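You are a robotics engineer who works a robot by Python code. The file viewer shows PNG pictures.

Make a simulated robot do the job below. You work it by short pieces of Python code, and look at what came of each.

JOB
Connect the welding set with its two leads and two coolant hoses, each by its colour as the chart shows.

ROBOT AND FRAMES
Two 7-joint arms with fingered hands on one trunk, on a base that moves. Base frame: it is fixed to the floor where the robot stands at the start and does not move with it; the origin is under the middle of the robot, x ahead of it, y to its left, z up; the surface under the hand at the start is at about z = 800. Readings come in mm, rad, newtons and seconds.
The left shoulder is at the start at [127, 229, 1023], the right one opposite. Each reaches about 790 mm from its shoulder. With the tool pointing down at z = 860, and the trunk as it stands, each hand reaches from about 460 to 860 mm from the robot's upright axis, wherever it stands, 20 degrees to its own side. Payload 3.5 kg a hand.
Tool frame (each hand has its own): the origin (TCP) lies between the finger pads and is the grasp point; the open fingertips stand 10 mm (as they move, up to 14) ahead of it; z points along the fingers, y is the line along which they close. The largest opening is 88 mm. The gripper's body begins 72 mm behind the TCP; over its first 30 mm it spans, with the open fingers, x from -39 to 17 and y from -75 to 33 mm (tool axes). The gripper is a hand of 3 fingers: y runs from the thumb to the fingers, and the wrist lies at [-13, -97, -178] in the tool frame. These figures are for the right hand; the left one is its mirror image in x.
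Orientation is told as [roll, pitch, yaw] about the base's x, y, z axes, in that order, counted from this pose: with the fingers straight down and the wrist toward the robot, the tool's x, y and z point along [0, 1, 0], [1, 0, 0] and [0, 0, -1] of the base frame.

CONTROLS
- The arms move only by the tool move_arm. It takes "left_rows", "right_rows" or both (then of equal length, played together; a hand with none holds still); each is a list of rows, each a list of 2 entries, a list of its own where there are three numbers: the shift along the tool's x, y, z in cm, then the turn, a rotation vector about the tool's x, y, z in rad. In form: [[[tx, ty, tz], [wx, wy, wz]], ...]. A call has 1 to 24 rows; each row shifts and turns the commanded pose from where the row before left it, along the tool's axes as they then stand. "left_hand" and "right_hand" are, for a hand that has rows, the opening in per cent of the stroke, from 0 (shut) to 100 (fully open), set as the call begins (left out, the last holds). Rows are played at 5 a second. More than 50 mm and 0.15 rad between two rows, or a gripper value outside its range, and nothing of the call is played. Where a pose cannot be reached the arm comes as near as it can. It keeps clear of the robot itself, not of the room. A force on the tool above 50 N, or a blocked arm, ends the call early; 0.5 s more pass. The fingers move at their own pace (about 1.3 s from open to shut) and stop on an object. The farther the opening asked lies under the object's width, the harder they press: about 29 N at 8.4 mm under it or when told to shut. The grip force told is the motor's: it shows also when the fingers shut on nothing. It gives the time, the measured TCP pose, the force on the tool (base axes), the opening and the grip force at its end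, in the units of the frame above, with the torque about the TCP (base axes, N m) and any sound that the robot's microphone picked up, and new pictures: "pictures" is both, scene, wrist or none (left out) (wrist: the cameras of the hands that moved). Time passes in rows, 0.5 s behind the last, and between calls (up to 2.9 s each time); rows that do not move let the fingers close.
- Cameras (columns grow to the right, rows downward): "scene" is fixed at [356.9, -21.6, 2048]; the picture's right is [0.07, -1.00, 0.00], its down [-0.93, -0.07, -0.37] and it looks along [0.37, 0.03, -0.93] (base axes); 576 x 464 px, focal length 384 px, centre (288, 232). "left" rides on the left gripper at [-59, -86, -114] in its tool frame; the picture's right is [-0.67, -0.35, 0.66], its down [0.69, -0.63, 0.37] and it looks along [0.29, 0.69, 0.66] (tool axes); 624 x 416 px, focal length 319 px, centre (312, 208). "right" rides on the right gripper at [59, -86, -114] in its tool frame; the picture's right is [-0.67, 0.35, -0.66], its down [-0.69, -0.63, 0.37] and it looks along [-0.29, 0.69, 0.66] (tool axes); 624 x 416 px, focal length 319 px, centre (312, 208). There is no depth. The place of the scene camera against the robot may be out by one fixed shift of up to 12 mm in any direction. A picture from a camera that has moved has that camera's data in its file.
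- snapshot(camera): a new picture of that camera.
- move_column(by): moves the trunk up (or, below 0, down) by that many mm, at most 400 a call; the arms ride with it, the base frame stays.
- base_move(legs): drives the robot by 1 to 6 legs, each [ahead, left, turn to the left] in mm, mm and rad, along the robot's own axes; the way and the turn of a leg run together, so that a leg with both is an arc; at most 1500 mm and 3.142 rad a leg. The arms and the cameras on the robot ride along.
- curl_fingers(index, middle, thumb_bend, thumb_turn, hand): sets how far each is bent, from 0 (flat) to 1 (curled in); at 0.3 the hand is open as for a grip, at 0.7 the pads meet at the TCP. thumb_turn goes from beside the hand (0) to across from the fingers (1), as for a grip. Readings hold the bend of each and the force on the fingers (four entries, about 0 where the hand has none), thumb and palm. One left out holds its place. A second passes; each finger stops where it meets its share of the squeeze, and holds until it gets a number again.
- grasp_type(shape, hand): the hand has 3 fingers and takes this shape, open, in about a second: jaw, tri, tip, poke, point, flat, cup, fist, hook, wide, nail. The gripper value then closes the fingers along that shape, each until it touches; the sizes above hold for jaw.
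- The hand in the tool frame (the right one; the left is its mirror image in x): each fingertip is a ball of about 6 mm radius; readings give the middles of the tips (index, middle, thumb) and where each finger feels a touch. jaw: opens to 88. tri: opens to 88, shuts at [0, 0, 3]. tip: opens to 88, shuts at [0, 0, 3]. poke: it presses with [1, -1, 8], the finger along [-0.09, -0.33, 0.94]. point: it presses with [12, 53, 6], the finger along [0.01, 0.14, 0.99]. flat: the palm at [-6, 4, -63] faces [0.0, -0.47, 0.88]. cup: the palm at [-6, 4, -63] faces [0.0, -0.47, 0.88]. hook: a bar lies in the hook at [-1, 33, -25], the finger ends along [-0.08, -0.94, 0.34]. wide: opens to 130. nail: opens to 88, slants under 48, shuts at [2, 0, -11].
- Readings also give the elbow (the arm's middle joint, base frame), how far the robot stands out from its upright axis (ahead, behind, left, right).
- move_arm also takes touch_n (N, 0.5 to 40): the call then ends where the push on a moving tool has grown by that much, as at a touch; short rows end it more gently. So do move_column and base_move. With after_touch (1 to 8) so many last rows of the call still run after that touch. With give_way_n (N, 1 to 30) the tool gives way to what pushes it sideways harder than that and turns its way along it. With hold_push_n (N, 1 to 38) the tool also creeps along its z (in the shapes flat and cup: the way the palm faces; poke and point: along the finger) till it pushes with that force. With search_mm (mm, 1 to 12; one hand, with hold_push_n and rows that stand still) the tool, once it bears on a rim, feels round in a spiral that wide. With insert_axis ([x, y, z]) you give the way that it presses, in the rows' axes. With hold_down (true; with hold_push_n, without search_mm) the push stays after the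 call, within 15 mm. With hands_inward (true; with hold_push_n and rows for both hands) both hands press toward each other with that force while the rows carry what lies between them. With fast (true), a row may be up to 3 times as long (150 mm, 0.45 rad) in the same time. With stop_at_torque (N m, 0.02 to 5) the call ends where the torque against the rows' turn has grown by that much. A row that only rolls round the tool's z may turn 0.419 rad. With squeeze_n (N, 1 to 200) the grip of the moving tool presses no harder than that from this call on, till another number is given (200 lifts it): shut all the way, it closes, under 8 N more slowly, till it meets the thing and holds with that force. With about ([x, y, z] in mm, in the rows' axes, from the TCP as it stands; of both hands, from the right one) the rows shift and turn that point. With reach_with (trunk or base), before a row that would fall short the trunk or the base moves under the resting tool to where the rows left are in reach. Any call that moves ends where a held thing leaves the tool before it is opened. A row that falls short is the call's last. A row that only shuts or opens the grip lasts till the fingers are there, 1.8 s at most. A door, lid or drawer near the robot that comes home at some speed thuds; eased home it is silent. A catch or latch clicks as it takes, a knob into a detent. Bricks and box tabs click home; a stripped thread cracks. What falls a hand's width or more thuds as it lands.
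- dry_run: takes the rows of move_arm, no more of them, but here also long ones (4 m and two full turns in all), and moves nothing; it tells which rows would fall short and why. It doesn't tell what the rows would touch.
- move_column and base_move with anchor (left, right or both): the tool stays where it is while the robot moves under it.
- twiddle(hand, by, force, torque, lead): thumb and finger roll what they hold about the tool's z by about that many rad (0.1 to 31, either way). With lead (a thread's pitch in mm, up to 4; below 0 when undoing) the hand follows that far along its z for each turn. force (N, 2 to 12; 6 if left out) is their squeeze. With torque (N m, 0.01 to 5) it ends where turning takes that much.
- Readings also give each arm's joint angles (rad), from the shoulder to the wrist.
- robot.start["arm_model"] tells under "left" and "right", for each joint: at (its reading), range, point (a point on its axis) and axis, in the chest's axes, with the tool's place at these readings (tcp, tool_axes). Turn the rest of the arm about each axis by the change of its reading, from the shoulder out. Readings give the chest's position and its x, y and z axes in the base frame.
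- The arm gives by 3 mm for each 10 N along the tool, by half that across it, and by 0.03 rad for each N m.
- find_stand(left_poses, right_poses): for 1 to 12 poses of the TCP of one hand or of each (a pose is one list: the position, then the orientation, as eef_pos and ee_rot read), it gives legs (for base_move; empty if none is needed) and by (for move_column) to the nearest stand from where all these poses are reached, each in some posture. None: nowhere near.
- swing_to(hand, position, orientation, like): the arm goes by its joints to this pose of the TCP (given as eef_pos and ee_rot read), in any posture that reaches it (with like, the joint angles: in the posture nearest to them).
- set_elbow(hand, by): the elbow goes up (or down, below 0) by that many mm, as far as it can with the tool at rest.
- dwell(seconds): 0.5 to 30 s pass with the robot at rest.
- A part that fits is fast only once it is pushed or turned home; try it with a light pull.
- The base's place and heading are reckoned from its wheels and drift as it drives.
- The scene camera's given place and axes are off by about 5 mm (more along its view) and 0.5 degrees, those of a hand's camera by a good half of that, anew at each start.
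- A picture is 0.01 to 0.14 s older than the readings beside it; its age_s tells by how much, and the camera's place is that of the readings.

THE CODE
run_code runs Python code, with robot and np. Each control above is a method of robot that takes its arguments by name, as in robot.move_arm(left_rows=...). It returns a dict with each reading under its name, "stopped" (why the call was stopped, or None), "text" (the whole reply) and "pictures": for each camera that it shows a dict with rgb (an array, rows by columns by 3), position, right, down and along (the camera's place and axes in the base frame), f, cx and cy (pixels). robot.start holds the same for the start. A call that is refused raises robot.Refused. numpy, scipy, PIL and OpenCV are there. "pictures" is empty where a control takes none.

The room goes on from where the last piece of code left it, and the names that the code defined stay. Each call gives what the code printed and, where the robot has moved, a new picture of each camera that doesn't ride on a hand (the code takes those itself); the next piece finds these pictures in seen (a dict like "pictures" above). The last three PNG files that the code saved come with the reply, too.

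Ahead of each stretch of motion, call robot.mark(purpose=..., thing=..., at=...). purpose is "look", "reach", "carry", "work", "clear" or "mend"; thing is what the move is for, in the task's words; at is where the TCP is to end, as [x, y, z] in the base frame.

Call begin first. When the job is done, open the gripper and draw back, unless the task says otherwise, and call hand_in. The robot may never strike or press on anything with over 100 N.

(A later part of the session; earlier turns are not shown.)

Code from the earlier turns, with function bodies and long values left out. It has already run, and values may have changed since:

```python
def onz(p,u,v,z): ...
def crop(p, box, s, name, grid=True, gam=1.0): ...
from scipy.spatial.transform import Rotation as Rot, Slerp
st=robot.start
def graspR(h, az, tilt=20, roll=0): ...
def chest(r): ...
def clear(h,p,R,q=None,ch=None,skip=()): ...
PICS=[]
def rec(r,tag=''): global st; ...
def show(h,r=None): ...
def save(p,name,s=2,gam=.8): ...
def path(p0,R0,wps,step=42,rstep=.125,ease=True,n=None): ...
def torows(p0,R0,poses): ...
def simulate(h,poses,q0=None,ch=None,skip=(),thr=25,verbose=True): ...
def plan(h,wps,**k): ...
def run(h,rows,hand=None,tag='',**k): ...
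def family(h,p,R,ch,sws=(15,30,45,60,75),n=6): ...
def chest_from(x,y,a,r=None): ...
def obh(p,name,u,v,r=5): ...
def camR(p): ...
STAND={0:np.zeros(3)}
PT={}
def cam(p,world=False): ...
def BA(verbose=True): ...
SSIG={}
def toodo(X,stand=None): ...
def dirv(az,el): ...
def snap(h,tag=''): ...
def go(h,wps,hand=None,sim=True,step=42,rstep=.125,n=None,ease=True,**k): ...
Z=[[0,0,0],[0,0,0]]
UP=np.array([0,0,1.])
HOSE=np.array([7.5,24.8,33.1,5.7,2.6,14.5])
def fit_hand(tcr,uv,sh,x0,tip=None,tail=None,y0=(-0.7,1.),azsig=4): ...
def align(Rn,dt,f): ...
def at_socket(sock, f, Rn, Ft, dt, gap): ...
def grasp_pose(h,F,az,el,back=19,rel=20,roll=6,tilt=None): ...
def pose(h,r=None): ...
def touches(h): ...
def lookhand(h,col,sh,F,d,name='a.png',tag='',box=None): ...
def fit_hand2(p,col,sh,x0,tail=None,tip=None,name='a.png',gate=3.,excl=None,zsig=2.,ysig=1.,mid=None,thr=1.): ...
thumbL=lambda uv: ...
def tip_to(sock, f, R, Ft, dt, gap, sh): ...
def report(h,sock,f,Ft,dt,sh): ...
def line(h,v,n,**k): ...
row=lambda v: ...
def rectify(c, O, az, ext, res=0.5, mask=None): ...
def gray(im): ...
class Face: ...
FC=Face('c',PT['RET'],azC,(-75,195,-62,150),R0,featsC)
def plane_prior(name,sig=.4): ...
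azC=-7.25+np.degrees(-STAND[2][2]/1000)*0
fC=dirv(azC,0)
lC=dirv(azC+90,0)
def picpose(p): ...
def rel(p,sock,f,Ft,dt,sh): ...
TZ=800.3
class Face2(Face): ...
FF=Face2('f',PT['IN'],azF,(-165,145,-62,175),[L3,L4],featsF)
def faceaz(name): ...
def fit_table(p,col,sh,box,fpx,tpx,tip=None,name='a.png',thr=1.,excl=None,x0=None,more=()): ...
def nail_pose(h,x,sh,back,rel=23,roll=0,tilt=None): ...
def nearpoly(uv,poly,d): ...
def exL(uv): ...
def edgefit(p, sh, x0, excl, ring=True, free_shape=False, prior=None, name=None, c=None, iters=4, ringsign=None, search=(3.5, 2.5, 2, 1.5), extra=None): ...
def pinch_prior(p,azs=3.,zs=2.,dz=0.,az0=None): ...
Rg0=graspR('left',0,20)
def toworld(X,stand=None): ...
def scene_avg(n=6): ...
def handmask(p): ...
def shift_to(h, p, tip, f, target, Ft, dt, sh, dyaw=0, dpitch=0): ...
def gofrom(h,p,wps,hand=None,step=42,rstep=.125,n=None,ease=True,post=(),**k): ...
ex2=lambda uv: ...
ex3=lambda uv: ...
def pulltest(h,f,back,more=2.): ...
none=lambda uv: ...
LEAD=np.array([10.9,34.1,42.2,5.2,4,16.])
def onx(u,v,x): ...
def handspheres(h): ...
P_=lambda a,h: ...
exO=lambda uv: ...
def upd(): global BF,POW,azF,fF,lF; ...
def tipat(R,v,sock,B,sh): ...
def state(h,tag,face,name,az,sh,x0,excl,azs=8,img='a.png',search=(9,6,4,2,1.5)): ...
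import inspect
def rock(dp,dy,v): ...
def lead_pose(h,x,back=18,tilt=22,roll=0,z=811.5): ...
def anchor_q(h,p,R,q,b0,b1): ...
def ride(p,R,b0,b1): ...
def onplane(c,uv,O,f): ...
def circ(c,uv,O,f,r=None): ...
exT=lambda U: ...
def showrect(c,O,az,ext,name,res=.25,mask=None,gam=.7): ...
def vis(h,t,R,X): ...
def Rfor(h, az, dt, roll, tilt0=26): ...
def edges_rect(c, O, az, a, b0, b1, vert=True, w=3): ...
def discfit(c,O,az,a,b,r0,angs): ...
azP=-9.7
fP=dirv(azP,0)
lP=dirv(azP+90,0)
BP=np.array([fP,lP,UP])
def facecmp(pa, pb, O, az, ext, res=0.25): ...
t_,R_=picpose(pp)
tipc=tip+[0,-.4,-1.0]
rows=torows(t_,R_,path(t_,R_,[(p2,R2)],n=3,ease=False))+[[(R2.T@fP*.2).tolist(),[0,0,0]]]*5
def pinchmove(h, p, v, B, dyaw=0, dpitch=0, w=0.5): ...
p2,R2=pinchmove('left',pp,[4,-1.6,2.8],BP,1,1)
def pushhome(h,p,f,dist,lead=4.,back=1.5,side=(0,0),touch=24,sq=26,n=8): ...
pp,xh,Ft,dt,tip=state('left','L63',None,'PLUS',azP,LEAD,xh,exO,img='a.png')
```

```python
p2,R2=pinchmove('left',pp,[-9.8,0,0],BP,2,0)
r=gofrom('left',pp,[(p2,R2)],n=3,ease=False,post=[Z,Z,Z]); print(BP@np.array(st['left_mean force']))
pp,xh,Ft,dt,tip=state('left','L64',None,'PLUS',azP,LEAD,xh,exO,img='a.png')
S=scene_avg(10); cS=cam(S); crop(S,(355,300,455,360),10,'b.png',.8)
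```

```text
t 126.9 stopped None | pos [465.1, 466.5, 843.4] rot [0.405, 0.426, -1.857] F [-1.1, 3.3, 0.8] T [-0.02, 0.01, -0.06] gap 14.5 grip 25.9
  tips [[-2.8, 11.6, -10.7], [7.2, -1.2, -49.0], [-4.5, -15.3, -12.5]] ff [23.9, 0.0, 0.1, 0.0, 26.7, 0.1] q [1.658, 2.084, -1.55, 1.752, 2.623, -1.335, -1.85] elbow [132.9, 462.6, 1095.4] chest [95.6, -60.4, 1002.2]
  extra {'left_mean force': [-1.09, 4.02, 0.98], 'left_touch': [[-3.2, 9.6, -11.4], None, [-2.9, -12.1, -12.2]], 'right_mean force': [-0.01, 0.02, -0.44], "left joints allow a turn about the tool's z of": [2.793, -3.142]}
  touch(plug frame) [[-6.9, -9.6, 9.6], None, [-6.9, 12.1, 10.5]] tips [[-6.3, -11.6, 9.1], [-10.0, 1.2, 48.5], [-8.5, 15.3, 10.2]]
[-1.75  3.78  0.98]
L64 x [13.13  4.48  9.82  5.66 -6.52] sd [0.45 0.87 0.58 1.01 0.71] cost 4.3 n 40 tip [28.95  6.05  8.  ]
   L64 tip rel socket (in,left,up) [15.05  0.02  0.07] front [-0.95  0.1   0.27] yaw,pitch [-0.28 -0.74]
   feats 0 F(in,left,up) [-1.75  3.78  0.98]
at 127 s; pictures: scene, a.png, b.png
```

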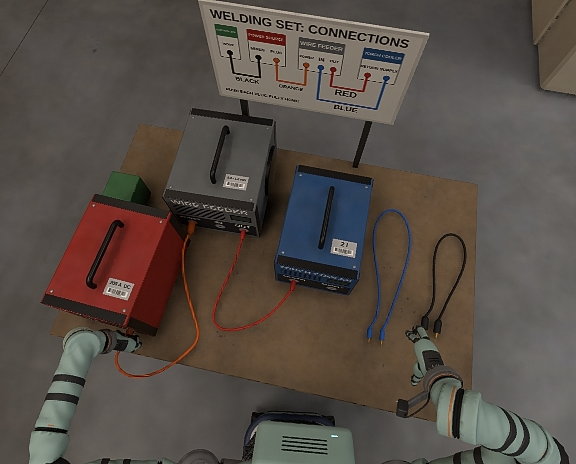

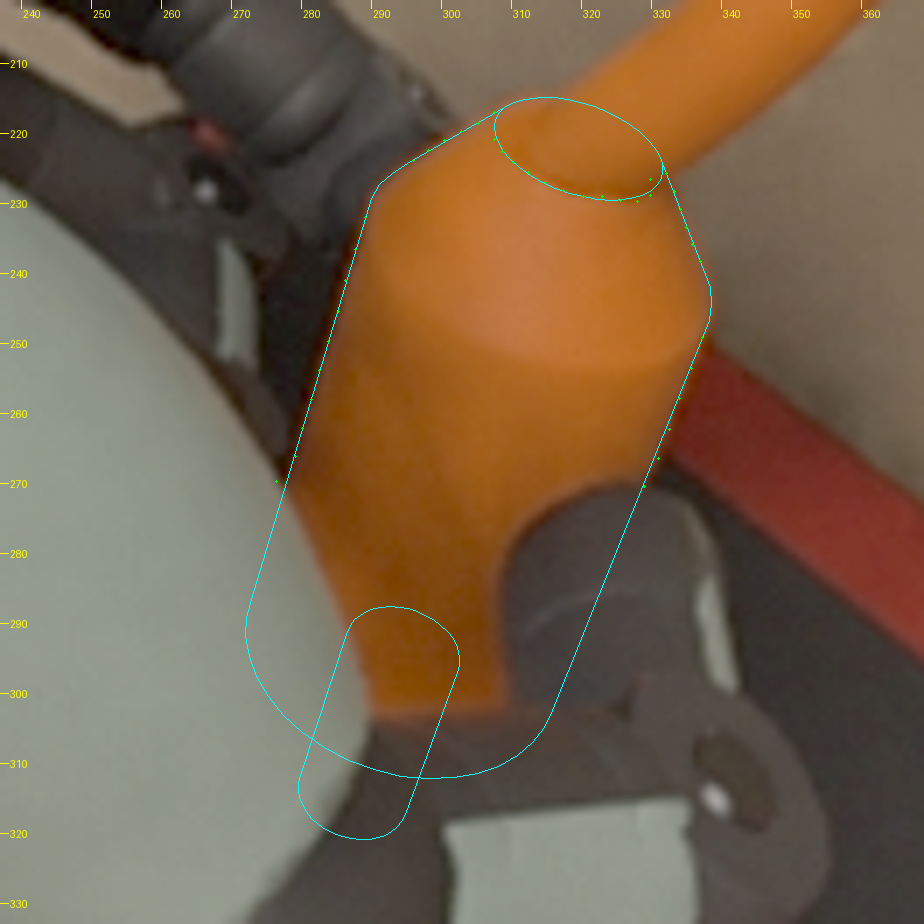

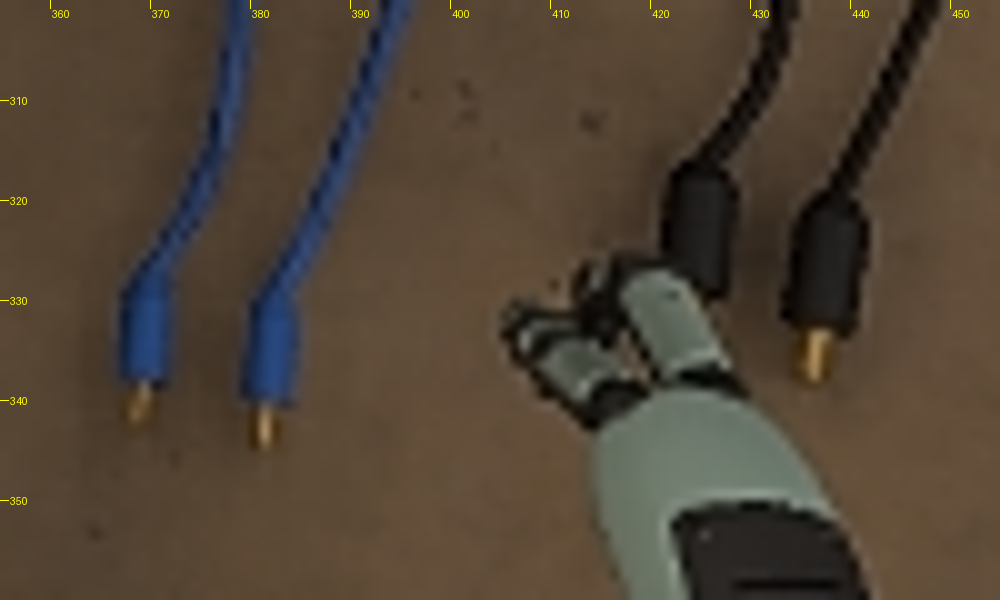

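```python
p,R=pose('left'); run('left',[row(-fP*2.4+lP*.8),Z,Z]); print(BP@np.array(st['left_mean force']))
def sceneplug(fpx,tpx,r):
    F=onz(cS,*fpx,TZ+r); T=onz(cS,*tpx,TZ+r); return np.r_[F,np.degrees(np.arctan2(*(F-T)[[1,0]]))%360,0]
xb1=sceneplug((369.3,338.2),(369.8,327.5),7.5); xb2=sceneplug((381.8,340.3),(382.5,329.5),7.5); print(xb1,xb2)
xk2=sceneplug((436.8,333),(438.6,319),10.8); xk1=sceneplug((423.8,330),(425.2,316),10.8); print(xk1,xk2)
SUP=toodo(PT['SUP']); print(SUP,azC)
pb,Rb=lead_pose('left',xb1,back=16,tilt=24,z=807.5)
Fth,dth=Rg0.T@np.array([10,2.3,9.]),Rg0.T@dirv(0,-4)
def tipat2(R,v,sock,B,sh,Ft,dt): return sock+B.T@np.array(v,float)-R@(Ft+dt*sh[5])
BC=np.array([fC,lC,UP])
for b1 in [(40,-450,0),(40,-550,0),(30,-650,0),(60,-450,-10),(40,-600,10)]:
    print('STAND',b1); c=chest_from(*b1); family('left',pb,Rb,c,sws=(30,55,80))
```

```text
t 127.6 stopped None | pos [464.4, 464.7, 844.3] rot [0.405, 0.425, -1.855] F [3.9, 2.5, 0.5] T [-0.01, 0.07, 0.01] gap 14.0 grip 26.2
  tips [[-2.8, 11.6, -10.7], [7.2, -1.2, -49.0], [-2.7, -14.7, -12.3]] ff [23.4, 0.0, 0.1, 0.0, 26.0, 0.0] q [1.658, 2.087, -1.55, 1.754, 2.625, -1.333, -1.854] elbow [129.1, 462.1, 1093.0] chest [94.8, -60.3, 1001.3]
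  extra {'left_mean force': [3.28, 2.58, 0.57], 'left_touch': [[-2.9, 8.8, -11.1], None, [-2.4, -12.5, -11.9]], 'right_mean force': [0.09, 0.28, 0.17], "left joints allow a turn about the tool's z of": [2.793, -3.142]}
[2.8  3.1  0.57]
[ 513.21 -262.05  807.8   177.19    0.  ] [ 509.88 -300.53  807.8   175.46    0.  ]
[ 550.67 -430.47  811.1   171.27    0.  ] [ 544.63 -470.2   811.1   169.      0.  ]
[ 653.55 -136.28  854.44] -7.25
STAND (40, -450, 0)
  sw 30 [ 2.46  0.64 -2.39  1.7   2.75 -1.8   2.94] [ 438. -205. 1163.] {}
  sw 30 [ 2.46  0.64 -2.39  1.7  -1.51  1.8  -1.33] [ 438. -205. 1163.] {}
  sw 55 [ 2.18  0.83 -1.96  1.71 -2.02  2.25 -1.41] [ 454. -140. 1103.] {}
  sw 55 [ 2.18  0.83 -1.96  1.71  2.73 -2.25 -2.94] [ 454. -140. 1103.] {}
  sw 80 [ 1.9   0.88 -1.57  1.71 -2.67  2.83 -1.8 ] [ 458. -109. 1038.] {}
STAND (40, -550, 0)
  sw 30 [ 2.48  0.86 -2.53  1.8   2.55 -1.72  2.8 ] [ 420. -238. 1172.] {}
  sw 30 [ 2.48  0.86 -2.53  1.8  -1.64  1.72 -1.39] [ 420. -238. 1172.] {}
  sw 55 [ 2.18  1.09 -2.05  1.81 -2.15  2.2  -1.53] [ 420. -168. 1109.] {}
  sw 80 [ 1.81  1.15 -1.54  1.82 -2.82  2.83 -1.99] [ 416. -134. 1039.] {}
  sw 80 [ 1.82  1.15 -1.56  1.82  2.83 -2.8  -2.62] [ 416. -135. 1041.] {}
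STAND (30, -650, 0)
  sw 55 [ 2.17  1.29 -2.13  1.76  2.35 -2.15  2.9 ] [ 372. -218. 1106.] {}
  sw 55 [ 2.17  1.29 -2.13  1.76 -2.28  2.15 -1.74] [ 372. -218. 1106.] {}
  sw 80 [ 1.64  1.36 -1.39  1.76  2.64 -2.83 -2.89] [ 360. -184. 1028.] {}
STAND (60, -450, -10)
  sw 30 [ 2.54  0.89 -2.54  1.98 -1.51  1.67 -1.14] [ 479. -203. 1185.] {}
  sw 55 [ 2.22  1.12 -2.08  2.   -1.95  2.14 -1.21] [ 494. -132. 1119.] {}
  sw 55 [ 2.22  1.12 -2.08  2.    2.67 -2.14 -2.87] [ 494. -132. 1119.] {}
  sw 80 [ 1.77  1.2  -1.49  2.01 -2.62  2.83 -1.63] [ 496.  -93. 1035.] {'fore': (52, 'blue')}
STAND (40, -600, 10)
  sw 30 [ 2.41  0.73 -2.44  1.61  2.54 -1.76  2.67] [ 386. -260. 1154.] {}
  sw 30 [ 2.41  0.73 -2.44  1.61 -1.7   1.76 -1.56] [ 386. -260. 1154.] {}
  sw 55 [ 2.17  0.91 -2.03  1.62  2.49 -2.18  2.97] [ 382. -201. 1103.] {}
  sw 55 [ 2.15  0.92 -1.99  1.62 -2.23  2.23 -1.72] [ 382. -197. 1097.] {}
  sw 80 [ 1.85  0.97 -1.54  1.62  2.74 -2.83 -2.8 ] [ 376. -167. 1032.] {}
at 128 s; pictures: scene
```

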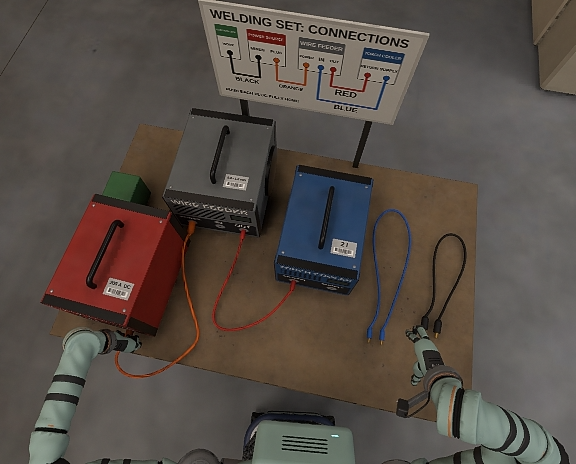

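```python
b0=np.array(st['robot x, y, heading'])*[1,1,180/np.pi]; p,R=pose('left'); q=np.array(st['left_joint angles']); ch=chest(st)
SK=('fing','thumb','palm','flange','cam')
def trial(b1,tilt=22,roll=8,zup=70):
    print('STAND',b1); c=chest_from(*b1)
    pb,Rb=lead_pose('left',xb1,back=16,tilt=tilt,roll=0,z=807.5); pb=pb+[0,16,0]
    pre=(pb+[25,0,zup],graspR('left',xb1[3],tilt,roll))
    prel=ride(*pre,b1,b0)
    ws=[(p-R[:,2]*35-fP*5,R),(np.array([405,370,925.]),graspR('left',30,22,15)),((np.array([410,370,0])+prel[0])/2*[1,1,0]+[0,0,920],graspR('left',105,18,5)),prel]
    qa=simulate('left',path(p,R,ws),q,ch,thr=40,skip=SK)
    qb=simulate('left',path(*pre,[(pb,Rb)]),qa,c,thr=40,skip=SK)
    Rs=graspR('left',azC,tilt+2,0); ps_=tipat2(Rs,(-20,0,0),SUP,BC,HOSE,Fth,dth)
    ws2=[(pb+[0,10,40],graspR('left',165,tilt,0)),(np.array([535,-190,870.]),graspR('left',85,tilt,0)),(ps_,Rs),(ps_+fC*36,Rs)]
    qc=simulate('left',path(pb,Rb,ws2),qb,c,thr=40,skip=SK)
    return ws,pre
for b1 in [(40,-450,0),(40,-550,0),(30,-650,0),(60,-450,-10),(60,-550,-10),(0,-550,-10)]: trial(b1)
```

```text
STAND (40, -450, 0)
sim n 31 err 0.0 dq 0.53 q [ 2.46  0.9  -2.18  1.66  2.79 -2.06  2.97] elbow [ 384.  268. 1173.] {'wrist': (26, 'red'), 'fore': (31, 'red')}
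sim n 4 err 0.0 dq 0.1 q [ 2.45  0.71 -2.37  1.75  2.67 -1.78  2.97] elbow [ 436. -185. 1164.] {}
sim n 29 err 0.0 dq 0.34 q [ 1.89  1.55 -1.71  1.56  2.83 -1.06 -1.53] elbow [ 326.   37. 1075.] {'wrist': (20, 'blue'), 'fore': (25, 'blue')}
STAND (40, -550, 0)
sim n 31 err 0.0 dq 0.49 q [ 2.33  1.21 -2.05  1.73  2.65 -2.25  2.97] elbow [ 351.  354. 1141.] {'wrist': (26, 'red'), 'fore': (31, 'red')}
sim n 4 err 0.0 dq 0.12 q [ 2.36  1.05 -2.33  1.84  2.46 -1.92  2.97] elbow [ 413. -185. 1145.] {}
sim n 29 err 0.0 dq 1.47 q [ 1.19  1.5  -0.77  1.26  2.74 -1.55 -1.4 ] elbow [ 310.  -44. 1003.] {'wrist': (20, 'blue'), 'fore': (25, 'blue')}
STAND (30, -650, 0)
sim n 31 err 0.0 dq 0.41 q [ 1.95  1.43 -1.6   1.63  2.59 -2.6   2.97] elbow [ 317.  413. 1082.] {'wrist': (26, 'red'), 'fore': (6, 'red')}
sim n 4 err 0.0 dq 0.12 q [ 1.99  1.39 -1.88  1.78  2.32 -2.29  2.97] elbow [ 356. -193. 1080.] {}
sim n 29 err 130.0 dq 3.77 q [-1.12  2.13  1.24  1.24  2.83 -1.24 -1.66] elbow [ 262. -153. 1084.] {'wrist': (20, 'blue')}
STAND (60, -450, -10)
sim n 32 err 31.0 dq 0.23 q [-0.53  2.54  0.8   1.84  2.77 -2.06  2.97] elbow [ 292.  353. 1165.] {'wrist': (26, 'red'), 'fore': (32, 'red')}
sim n 4 err 77.4 dq 0.08 q [-0.66  2.54  0.76  1.95  2.56 -1.88  2.97] elbow [ 429.  -98. 1145.] {}
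sim n 29 err 67.5 dq 0.93 q [ 0.25  1.86 -0.07  1.7   2.81 -1.09 -1.48] elbow [ 324.   39. 1064.] {'wrist': (20, 'blue'), 'fore': (25, 'blue')}
STAND (60, -550, -10)
sim n 32 err 0.0 dq 0.21 q [-0.25  2.54  0.33  1.86  2.67 -1.87  2.66] elbow [ 260.  355. 1193.] {'wrist': (26, 'red'), 'fore': (32, 'red')}
sim n 4 err 0.0 dq 0.11 q [-0.53  2.54  0.5   1.97  2.46 -1.83  2.93] elbow [ 418. -195. 1158.] {}
sim n 29 err 0.0 dq 0.23 q [ 0.54  1.1   0.59  1.43  2.5  -2.36 -0.76] elbow [355. -91. 869.] {'wrist': (20, 'blue'), 'upper': (14, 'table'), 'fore': (16, 'table')}
STAND (0, -550, -10)
sim n 32 err 0.0 dq 0.29 q [-0.57  2.54  0.65  1.54  2.68 -2.06  2.67] elbow [ 297.  358. 1155.] {'wrist': (26, 'red'), 'fore': (32, 'red')}
sim n 4 err 0.0 dq 0.1 q [-0.81  2.54  0.79  1.68  2.49 -2.03  2.9 ] elbow [ 380. -195. 1120.] {}
sim n 29 err 0.0 dq 0.44 q [ 0.8   1.56 -0.34  1.13  2.76 -1.68 -1.4 ] elbow [313. -72. 992.] {'wrist': (20, 'blue'), 'fore': (25, 'blue')}
at 128 s; pictures: none, as the robot has not moved
```

```python
def trial2(b1,az=163,tilt=20):
    print('STAND',b1); c=chest_from(*b1)
    xg=xb1.copy(); xg[3]=az; xg[1]+=18
    pb,Rb=lead_pose('left',xg,back=16,tilt=tilt,roll=0,z=807.5)
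    pre=(pb+[20,-10,55],graspR('left',az+4,tilt,10))
    mid=(np.array([510,-215,915.]),graspR('left',110,20,5)); mrel=ride(*mid,b1,b0)
    ws=[(p-R[:,2]*35-fP*5,R),(np.array([412,350,925.]),graspR('left',35,22,15)),mrel]
    qa=simulate('left',path(p,R,ws),q,ch,thr=40,skip=SK)
    qb=simulate('left',path(*mid,[pre,(pb,Rb)]),qa,c,thr=40,skip=SK)
    Rs=graspR('left',azC,tilt+4,12); ps_=tipat2(Rs,(-20,0,0),SUP,BC,HOSE,Fth,dth)
    ws2=[(pb+[0,10,40],graspR('left',az-12,tilt,0)),(np.array([535,-190,870.]),graspR('left',80,tilt,5)),(ps_,Rs),(ps_+fC*36,Rs)]
    qc=simulate('left',path(pb,Rb,ws2),qb,c,thr=40,skip=SK)
    return ws,mid,pre,(pb,Rb)
for b1 in [(40,-400,0),(40,-450,0),(40,-500,0),(50,-450,4),(10,-450,0)]: trial2(b1)
```

```text
STAND (40, -400, 0)
sim n 21 err 0.0 dq 0.51 q [ 2.06  1.14 -1.32  2.23  2.46 -2.57  2.71] elbow [ 376.  347. 1102.] {'wrist': (27, 'red'), 'fore': (32, 'red')}
sim n 12 err 0.0 dq 0.12 q [ 2.45  0.62 -2.25  1.79  2.56 -1.79  2.97] elbow [ 439. -165. 1162.] {}
sim n 27 err 0.0 dq 0.26 q [ 1.99  1.47 -1.72  1.72  2.41 -0.98 -1.16] elbow [ 348.   70. 1087.] {'wrist': (25, 'blue'), 'fore': (30, 'blue')}
STAND (40, -450, 0)
sim n 21 err 0.0 dq 0.36 q [ 1.92  1.31 -1.19  2.29  2.42 -2.59  2.59] elbow [ 344.  391. 1083.] {'wrist': (27, 'red'), 'fore': (32, 'red')}
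sim n 12 err 0.0 dq 0.13 q [ 2.42  0.78 -2.26  1.88  2.45 -1.81  2.97] elbow [ 435. -165. 1160.] {}
sim n 27 err 0.0 dq 0.25 q [ 2.04  1.53 -1.83  1.64  2.55 -1.02 -1.35] elbow [ 330.   29. 1092.] {'wrist': (25, 'blue'), 'fore': (30, 'blue')}
STAND (40, -500, 0)
sim n 21 err 0.0 dq 0.33 q [ 1.7   1.46 -0.98  2.31  2.34 -2.57  2.41] elbow [ 306.  426. 1061.] {'wrist': (27, 'red'), 'fore': (32, 'red')}
sim n 12 err 0.0 dq 0.15 q [ 2.37  0.96 -2.24  1.94  2.35 -1.89  2.97] elbow [ 424. -161. 1149.] {}
sim n 27 err 0.0 dq 0.25 q [ 2.07  1.58 -1.91  1.54  2.69 -1.09 -1.51] elbow [ 318.  -14. 1094.] {'wrist': (25, 'blue'), 'fore': (30, 'blue')}
STAND (50, -450, 4)
sim n 21 err 0.0 dq 0.38 q [ 1.98  1.21 -1.24  2.26  2.38 -2.54  2.57] elbow [ 365.  367. 1088.] {'wrist': (26, 'red'), 'fore': (31, 'red')}
sim n 12 err 0.0 dq 0.13 q [ 2.41  0.69 -2.2   1.84  2.47 -1.83  2.97] elbow [ 432. -163. 1156.] {}
sim n 27 err 0.0 dq 0.25 q [ 1.93  1.44 -1.65  1.63  2.49 -1.06 -1.27] elbow [ 331.   38. 1079.] {'wrist': (25, 'blue'), 'fore': (30, 'blue')}
STAND (10, -450, 0)
sim n 21 err 0.0 dq 0.35 q [ 1.89  1.27 -1.18  2.18  2.33 -2.56  2.48] elbow [ 354.  385. 1074.] {'wrist': (27, 'red'), 'fore': (32, 'red')}
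sim n 12 err 0.0 dq 0.12 q [ 2.32  0.8  -2.15  1.75  2.45 -1.95  2.97] elbow [ 415. -155. 1136.] {}
sim n 27 err 0.0 dq 0.25 q [ 1.85  1.45 -1.56  1.49  2.52 -1.14 -1.3 ] elbow [ 323.   22. 1067.] {'wrist': (25, 'blue'), 'fore': (30, 'blue')}
at 128 s; pictures: none, as the robot has not moved
```

```python
b1=(40,-450,0); ws,mid,pre,(pb,Rb)=trial2(b1)
robot.mark(purpose='clear',thing='orange lead plug in power source PLUS',at=ws[0][0].tolist())
p,R=pose('left'); p1=p+fP*1.0
rows=[row(fP*1.0),Z]+torows(p1,R,path(p1,R,ws,n=22))
print(robot.dry_run(left_rows=rows)['text'][-400:])
r=run('left',rows,hand=34)
pp=snap('left','L65'); save(pp,'b.png')
```

```text
STAND (40, -450, 0)
sim n 21 err 0.0 dq 0.36 q [ 1.92  1.31 -1.19  2.29  2.42 -2.59  2.59] elbow [ 344.  391. 1083.] {'wrist': (27, 'red'), 'fore': (32, 'red')}
sim n 12 err 0.0 dq 0.13 q [ 2.42  0.78 -2.26  1.88  2.45 -1.81  2.97] elbow [ 435. -165. 1160.] {}
sim n 27 err 0.0 dq 0.25 q [ 2.04  1.53 -1.83  1.64  2.55 -1.02 -1.35] elbow [ 330.   29. 1092.] {'wrist': (25, 'blue'), 'fore': (30, 'blue')}
every row is in reach
left fingertips at the last pose, as now bent (base frame): [[490.0, 190.0, 922.0], [483.0, 182.0, 962.0], [466.0, 179.0, 925.0]]
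t 134.6 stopped None | pos [475.7, 189.4, 914.0] rot [0.356, 0.087, 0.394] F [-0.4, 0.0, 0.0] T [0.04, 0.04, 0.0] gap 30.4 grip 0.1
  tips [[-1.8, 21.0, -11.3], [7.1, -3.4, -40.3], [-2.2, -21.7, -10.8]] ff [0.0, 0.1, 0.0, 0.0, 0.0, 0.1] q [1.974, 1.325, -1.265, 2.311, 2.374, -2.512, 2.559] elbow [339.3, 392.7, 1099.9] chest [94.5, -61.4, 1004.6]
  extra {"left joints allow a turn about the tool's z of": [1.92, -1.047]}
at 135 s; pictures: scene, b.png
```

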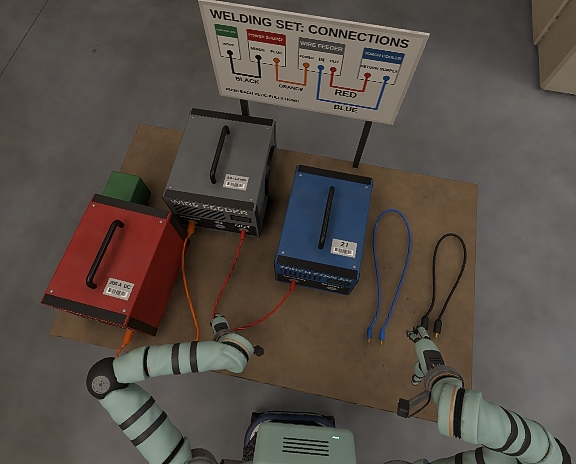

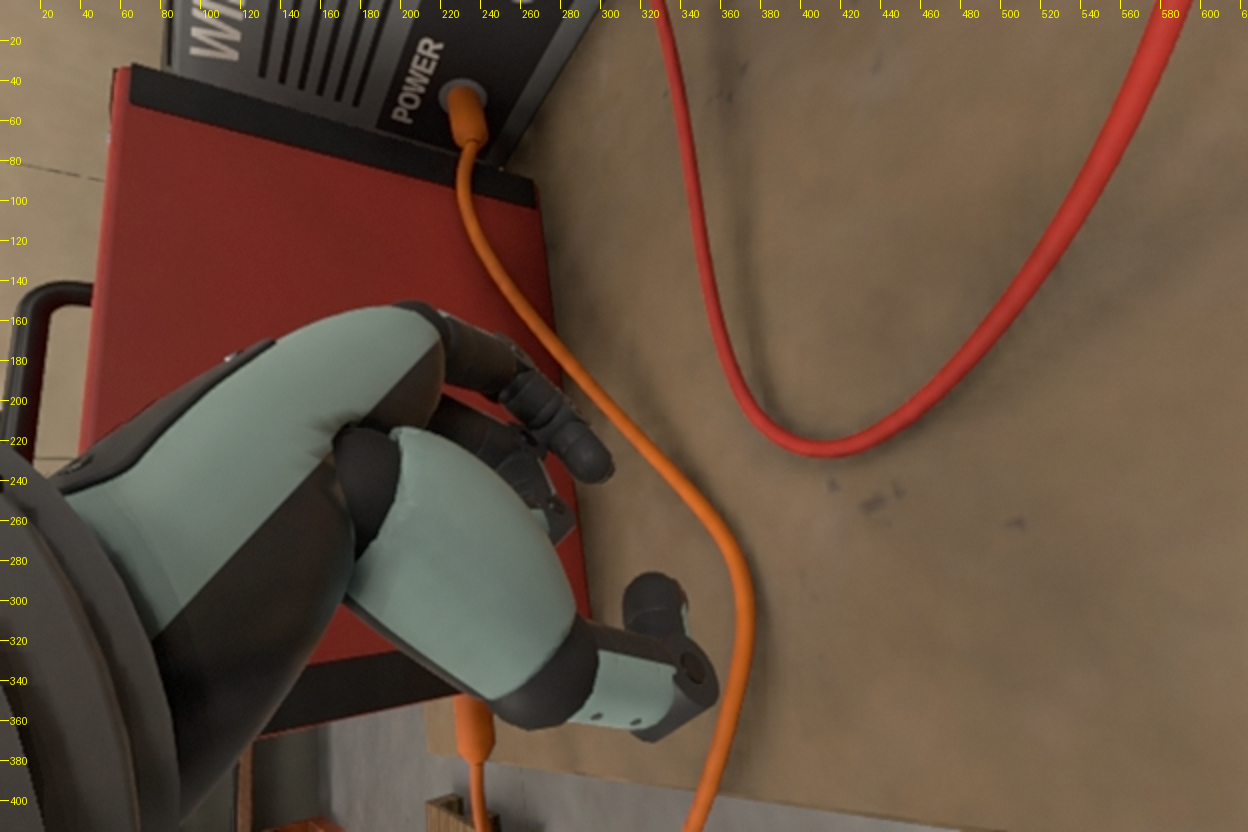

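```python
robot.mark(purpose='reach',thing='first plug of the blue hose',at=pb.tolist())
r=rec(robot.base_move(legs=[[10,-387,-0.041]])); show('left'); print(st['robot x, y, heading']); CUR=5; STAND[5]=STAND[4].copy()
pq=snap('left','L66')
poses,rows=plan('left',[pre]); simulate('left',poses); print(robot.dry_run(left_rows=rows)['text'][:300]); save(pq,'b.png')
```

```text
t 137.4 stopped None | pos [501.4, -214.0, 914.6] rot [0.356, 0.086, 0.361] F [0.1, 0.2, -0.6] T [-0.02, 0.0, 0.0] gap 30.4 grip 0.1
  tips [[-1.8, 21.0, -11.3], [7.1, -3.4, -40.3], [-2.2, -21.7, -10.8]] ff [0.0, 0.0, 0.0, 0.0, 0.1, 0.0] q [1.972, 1.326, -1.264, 2.313, 2.372, -2.51, 2.557] elbow [370.6, -8.4, 1096.6] chest [110.2, -453.5, 1005.1]
[36.6, -453.7, 0.001]
sim n 10 err 0.0 dq 0.11 q [ 2.31  0.95 -1.97  1.74  2.61 -2.1   2.97] elbow [ 420. -114. 1146.] {}
every row is in reach
left fingertips at the last pose, as now bent (base frame): [[553.0, -233.0, 859.0], [551.0, -251.0, 893.0], [544.0, -274.0, 866.0]]
at 137 s; pictures: scene, b.png
```

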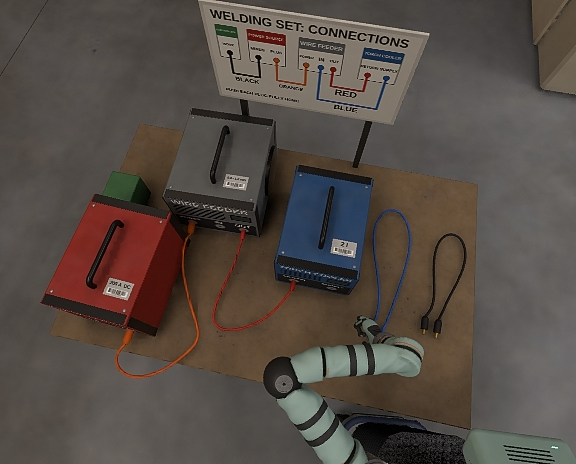

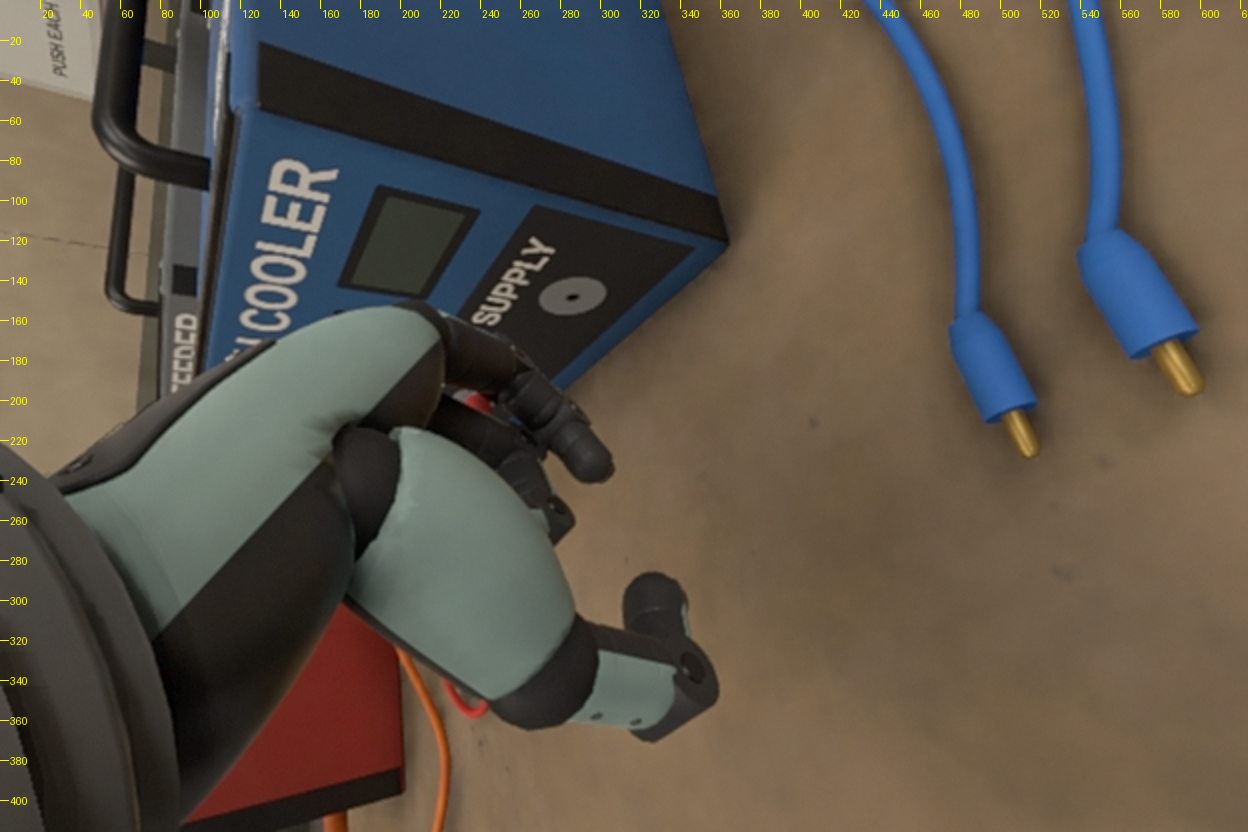

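```python
SSIG[5]=[5,5,8]; SSIG[4]=[3,3,5]
print(obh(pq,'SUP',286,148.5,4)); 
p58=[q_ for q_ in PICS if q_['tag']=='L58'][0]; p65=[q_ for q_ in PICS if q_['tag']=='L65'][0]
print(FC.add(p58),FF.add(p58),FF.add(p65),FC.add(pq,sr=16))
BA(); print(STAND,PT['SUP'])
c=cam(pq)
onT=lambda r:(lambda x:np.array([(x[2]-TZ-r)/.5,x[4]/2.5]))
def tablefit(p,fpx,tpx,sh,name,excl=none):
    c=cam(p); r0=sh[0]-.1; F=onz(c,*fpx,TZ+r0); T=onz(c,*tpx,TZ+r0); x=np.r_[F,np.degrees(np.arctan2(*(F-T)[[1,0]]))%360,0]
    try: return edgefit(p,sh,x,excl,c=c,prior=onT(r0),search=(4,3,2,1.5),name=name,ring=False)
    except Exception as e: print('fit failed',e); return x
xb1=tablefit(pq,(505,206),(483,157),HOSE,'a.png'); xb2=tablefit(pq,(582,170),(551,116),HOSE,'c.png')
```

```text
(286.32, 148.74)
4 8 0 9
cost 55.2 rms 0.14 CAL {'left': array([-2.34, -1.25, -0.89,  0.42, -0.09, -0.92]), 'right': array([-1.93,  0.19, -0.63, -3.27,  4.12, -2.55]), 'scene': array([  2.33,   2.13, -15.68,  -1.58,   0.51,  -3.84])} STAND {0: array([0., 0., 0.]), 1: array([ 0.02,  0.26, -0.93]), 2: array([-1.26,  0.43, -2.06]), 3: array([-2.08,  0.01,  0.62]), 4: array([-1.48, -1.04, -1.43]), 5: array([ 0.95,  0.2 , -0.01])}
big []
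{0: array([0., 0., 0.]), 1: array([ 0.02,  0.26, -0.93]), 2: array([-1.26,  0.43, -2.06]), 3: array([-2.08,  0.01,  0.62]), 4: array([-1.48, -1.04, -1.43]), 5: array([ 0.95,  0.2 , -0.01])} [ 651.38 -135.98  854.35]
L66 x [ 513.9  -262.86  807.54  176.03    0.82] sd [0.87 0.24 0.52 1.03 2.55] cost 2.9 n 40 tip [ 499.44 -261.86  807.75]
fit failed operands could not be broadcast together with shapes (53,2) (40,2)
at 137 s; pictures: a.png
```

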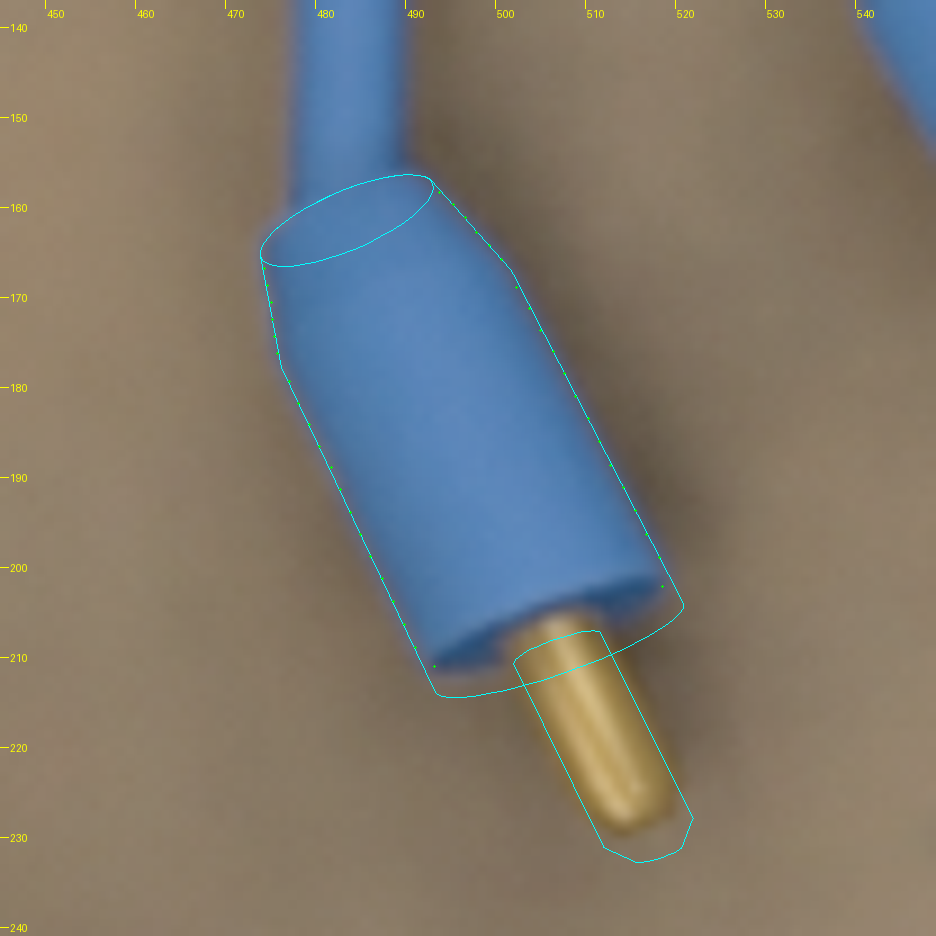

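```python
xb1[:3]-=dirv(xb1[3],0)*1.8; print(xb1,xb2)
def segd(X,x,sh):
    d=dirv(x[3],x[4]); s=np.clip((x[:3]-X)@d,0,sh[2]); return np.linalg.norm(X-(x[:3]-d*s))-sh[0]
TH=np.array([-2.2,-21.7,-10.8]); IX=np.array([-1.8,21,-11.3]); KN=np.array([-2,-41.,-17.5]); DIP=np.array([-3,35.,-17])
def bythumb(x,s,lat,z,az,tilt,roll):
    R=graspR('left',az,tilt,roll); G=x[:3]-dirv(x[3],0)*s+dirv(x[3]+90,0)*lat; G[2]=z; return G-R@TH,R
N0=bythumb(xb1,26,17,850,168,20,11); N1=bythumb(xb1,13,15.5,816,168,20,11); N2=bythumb(xb1,13,2.5,809,166,20,2)
for t,R in path(*N0,[N1,N2],n=10,ease=False):
    print(t.round(),'thumb-B1',round(segd(t+R@TH,xb1,HOSE)-6.3,1),'knuckle-B2',round(segd(t+R@KN,xb2,HOSE)-8,1),'index z',(t+R@IX)[2].round(1),'dip z',(t+R@DIP)[2].round(1),'thumb z',(t+R@TH)[2].round(1))
poses,rows=plan('left',[N0,N1]); simulate('left',poses+[N2]); print(robot.dry_run(left_rows=rows)['text'][:100])
```

```text
[ 515.7  -262.99  807.54  176.03    0.82] [ 513.73 -302.55  807.7   174.01    0.  ]
[ 536. -261.  828.] thumb-B1 24.6 knuckle-B2 28.6 index z 834.0 dip z 836.2 thumb z 841.6
[ 532. -261.  820.] thumb-B1 17.1 knuckle-B2 20.2 index z 825.5 dip z 827.7 thumb z 833.1
[ 529. -260.  811.] thumb-B1 10.3 knuckle-B2 11.9 index z 817.1 dip z 819.3 thumb z 824.6
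[ 526. -259.  803.] thumb-B1 4.1 knuckle-B2 4.0 index z 808.6 dip z 810.8 thumb z 816.2
[ 526. -256.  800.] thumb-B1 0.0 knuckle-B2 2.3 index z 806.8 dip z 809.4 thumb z 813.3
[ 526. -253.  800.] thumb-B1 -2.4 knuckle-B2 2.0 index z 806.7 dip z 809.6 thumb z 812.1
[ 527. -251.  799.] thumb-B1 -4.6 knuckle-B2 2.1 index z 806.8 dip z 810.2 thumb z 811.1
[ 527. -249.  799.] thumb-B1 -6.7 knuckle-B2 2.7 index z 807.2 dip z 810.9 thumb z 810.3
[ 527. -247.  799.] thumb-B1 -8.8 knuckle-B2 3.5 index z 807.6 dip z 811.7 thumb z 809.6
[ 528. -244.  799.] thumb-B1 -10.8 knuckle-B2 4.6 index z 808.1 dip z 812.6 thumb z 809.0
sim n 12 err 0.0 dq 0.18 q [ 2.35  0.81 -2.2   1.81  2.47 -1.86  2.97] elbow [ 431. -153. 1150.] {}
every row is in reach
left fingertips at the last pose, as now bent (base frame): [[535.0, -237.0, 8
at 137 s; pictures: scene
```

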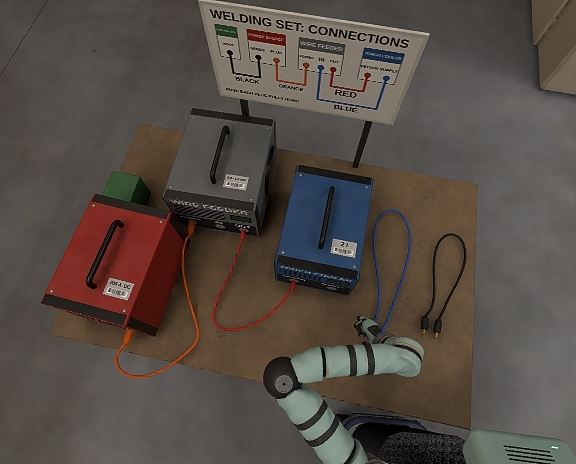

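```python
N1h=bythumb(xb1,16,16,826,168,20,11)
r=go('left',[N0,N1h])
pp=snap('left','L67'); save(pp,'b.png')
src=inspect.getsource(edgefit).replace("if wa<0:","if FR[0]:").replace("    for sr in search:\n","    FR=[True]\n    for sr in search:\n        FR[0]=(c['position']-x[:3])@dirv(x[3],x[4])<0\n")
exec(src); EDGESRC=src
exT=lambda U:((U[:,0]<362)&(U[:,1]>284)&(U[:,0]>306))|((U[:,1]>312)&(U[:,0]<362))|((U[:,0]<308)&(U[:,1]<243))
x=edgefit(pp,HOSE,xb1,exT,c=cam(pp),prior=lambda x:np.array([(x[2]-TZ-7.5)/.8,x[4]/2,(x[3]-xb1[3])/1.5]),search=(6,4,2,1.5),name='a.png')
```

```text
sim n 11 err 0.0 dq 0.13 q [ 2.26  0.93 -2.01  1.8   2.52 -1.94  2.97] elbow [ 427. -117. 1133.] {}
t 139.9 stopped None | pos [526.8, -259.0, 810.2] rot [0.353, 0.189, 1.367] F [-0.3, 0.0, -0.7] T [0.0, 0.04, 0.01] gap 30.4 grip 0.2
  tips [[-1.8, 21.0, -11.3], [7.1, -3.4, -40.3], [-2.2, -21.7, -10.8]] ff [0.1, 0.1, 0.0, 0.0, 0.0, 0.1] q [2.349, 0.911, -2.112, 1.826, 2.527, -1.85, 2.922] elbow [423.1, -126.4, 1149.1] chest [112.3, -452.1, 1003.8]
  extra {"left joints allow a turn about the tool's z of": [3.142, -0.349]}
  at [ 526.85 -259.31  810.81] err [-2.12  0.47 -1.83] [0.14 0.23 0.25]
L67 x [ 511.89 -263.22  806.89  177.34    1.47] sd [0.61 0.79 0.97 1.17 1.47] cost 3.0 n 44 tip [ 497.41 -262.54  807.26]
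at 140 s; pictures: scene, b.png, a.png
```

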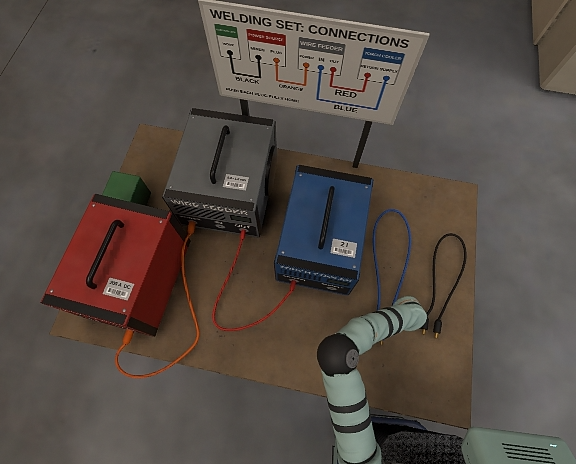

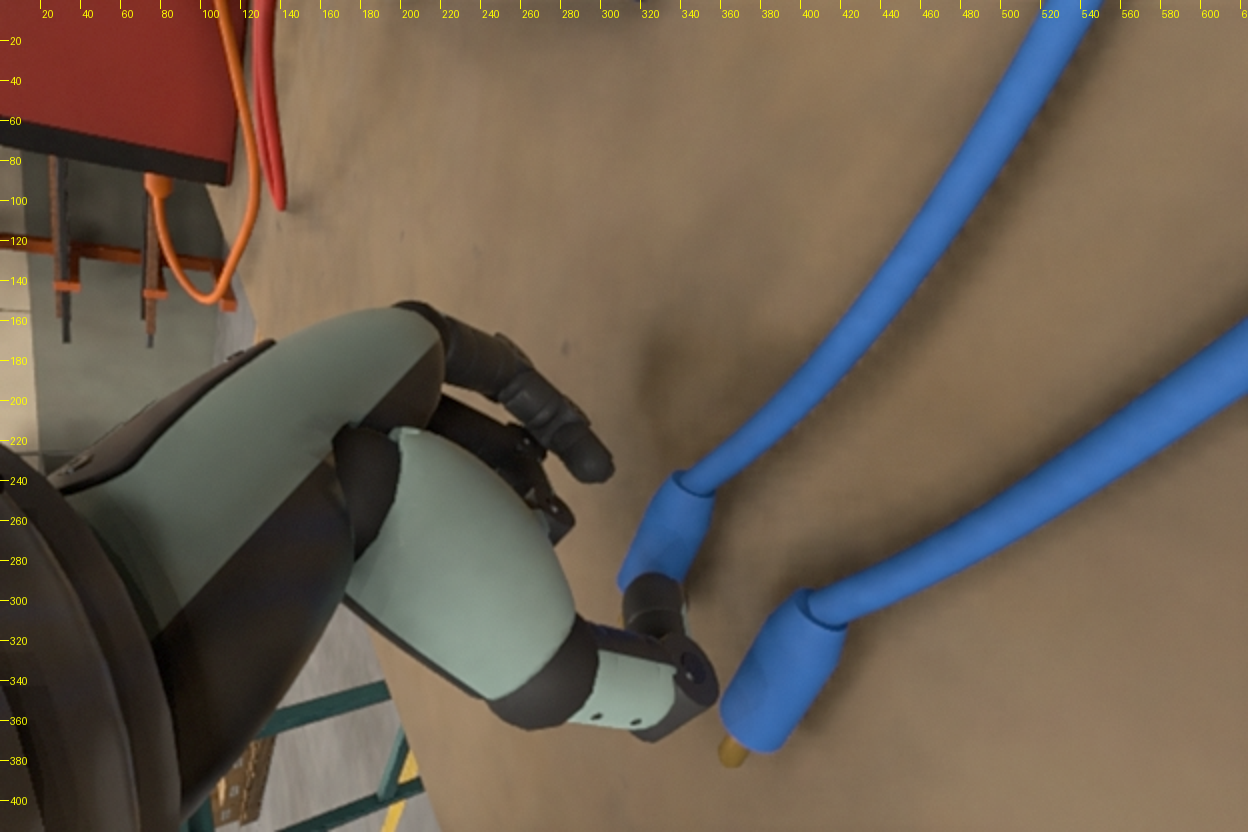

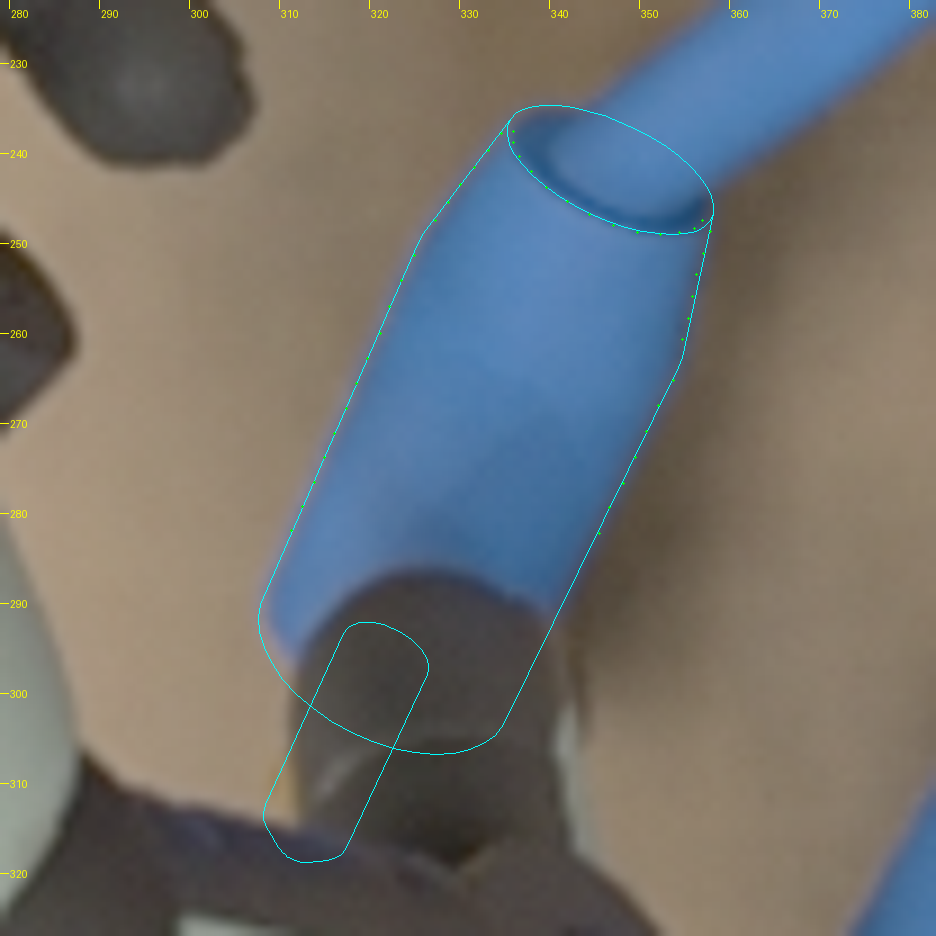

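```python
xb1=x.copy(); xb1[3]=176.7; xb1[4]=0
xb2=tablefit(pp,(376,362),(411,303),HOSE,'c.png')
N1=bythumb(xb1,13,15.5,816.5,168,20,11); N2=bythumb(xb1,12,2.5,808.8,166,20,2)
for t,R in path(*picpose(pp),[N1,N2],n=6,ease=False):
    print(t.round(),'thumb-B1',round(segd(t+R@TH,xb1,HOSE)-6.3,1),'knuckle-B2',round(segd(t+R@KN,xb2,HOSE)-8,1),'index z',(t+R@IX)[2].round(1),'thumb z',(t+R@TH)[2].round(1))
r=gofrom('left',pp,[N1,N2],n=6,touch_n=6)
pp=snap('left','L68'); save(pp,'b.png')
x0=xb1.copy(); x0[1]+=13; x0[3]-=8
x=edgefit(pp,HOSE,x0,exT,c=cam(pp),prior=lambda x:np.array([(x[2]-TZ-7.5)/.6,x[4]/2]),search=(12,8,4,2,1.5),name='a.png')
t_,R_=picpose(pp); B=np.array([dirv(x[3],0),dirv(x[3]+90,0),UP]); print((pp['tips']@R_.T+t_-x[:3])@B.T)
```

```text
L67 x [ 510.01 -302.28  806.24  174.76   -4.71] sd [0.52 0.2  0.45 0.69 1.81] cost 4.9 n 53 tip [ 495.62 -300.96  805.05]
[ 522. -259.  802.] thumb-B1 3.5 knuckle-B2 3.8 index z 808.0 thumb z 815.5
[ 522. -255.  800.] thumb-B1 -0.4 knuckle-B2 2.0 index z 806.5 thumb z 812.7
[ 523. -253.  799.] thumb-B1 -3.2 knuckle-B2 1.8 index z 806.5 thumb z 811.3
[ 523. -250.  799.] thumb-B1 -5.7 knuckle-B2 2.2 index z 806.8 thumb z 810.3
[ 523. -247.  799.] thumb-B1 -8.2 knuckle-B2 3.1 index z 807.3 thumb z 809.5
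[ 523. -244.  799.] thumb-B1 -10.7 knuckle-B2 4.4 index z 807.9 thumb z 808.8
t 141.7 stopped None | pos [524.0, -243.2, 799.3] rot [0.339, 0.037, 1.326] F [-0.2, -0.3, 0.7] T [0.01, 0.01, -0.01] gap 30.4 grip 0.2
  tips [[-1.8, 21.0, -11.3], [7.1, -3.4, -40.3], [-1.7, -22.3, -10.7]] ff [0.0, 0.0, 0.0, 0.1, 0.6, 0.1] q [2.372, 0.841, -2.183, 1.866, 2.463, -1.874, 3.012] elbow [428.7, -142.1, 1152.6] chest [112.2, -452.3, 1003.9]
  extra {'left_touch': [None, None, [-1.2, -16.1, -9.3]], "left joints allow a turn about the tool's z of": [3.142, -0.349]}
  touch(plug frame) [None, None, [-4.3, 16.1, 8.3]] tips [[-5.6, -21.0, 10.0], [-7.1, 3.4, 40.3], [-5.3, 22.3, 9.5]]
L68 x [ 514.37 -252.76  807.43  178.01    3.79] sd [0.53 0.86 0.69 1.62 1.44] cost 4.8 n 40 tip [ 499.91 -252.26  808.39]
[[-20.96 -29.71   1.91]
 [-17.29  -6.7   33.1 ]
 [-11.52  12.54   2.98]]
at 142 s; pictures: scene, c.png, b.png, a.png
```

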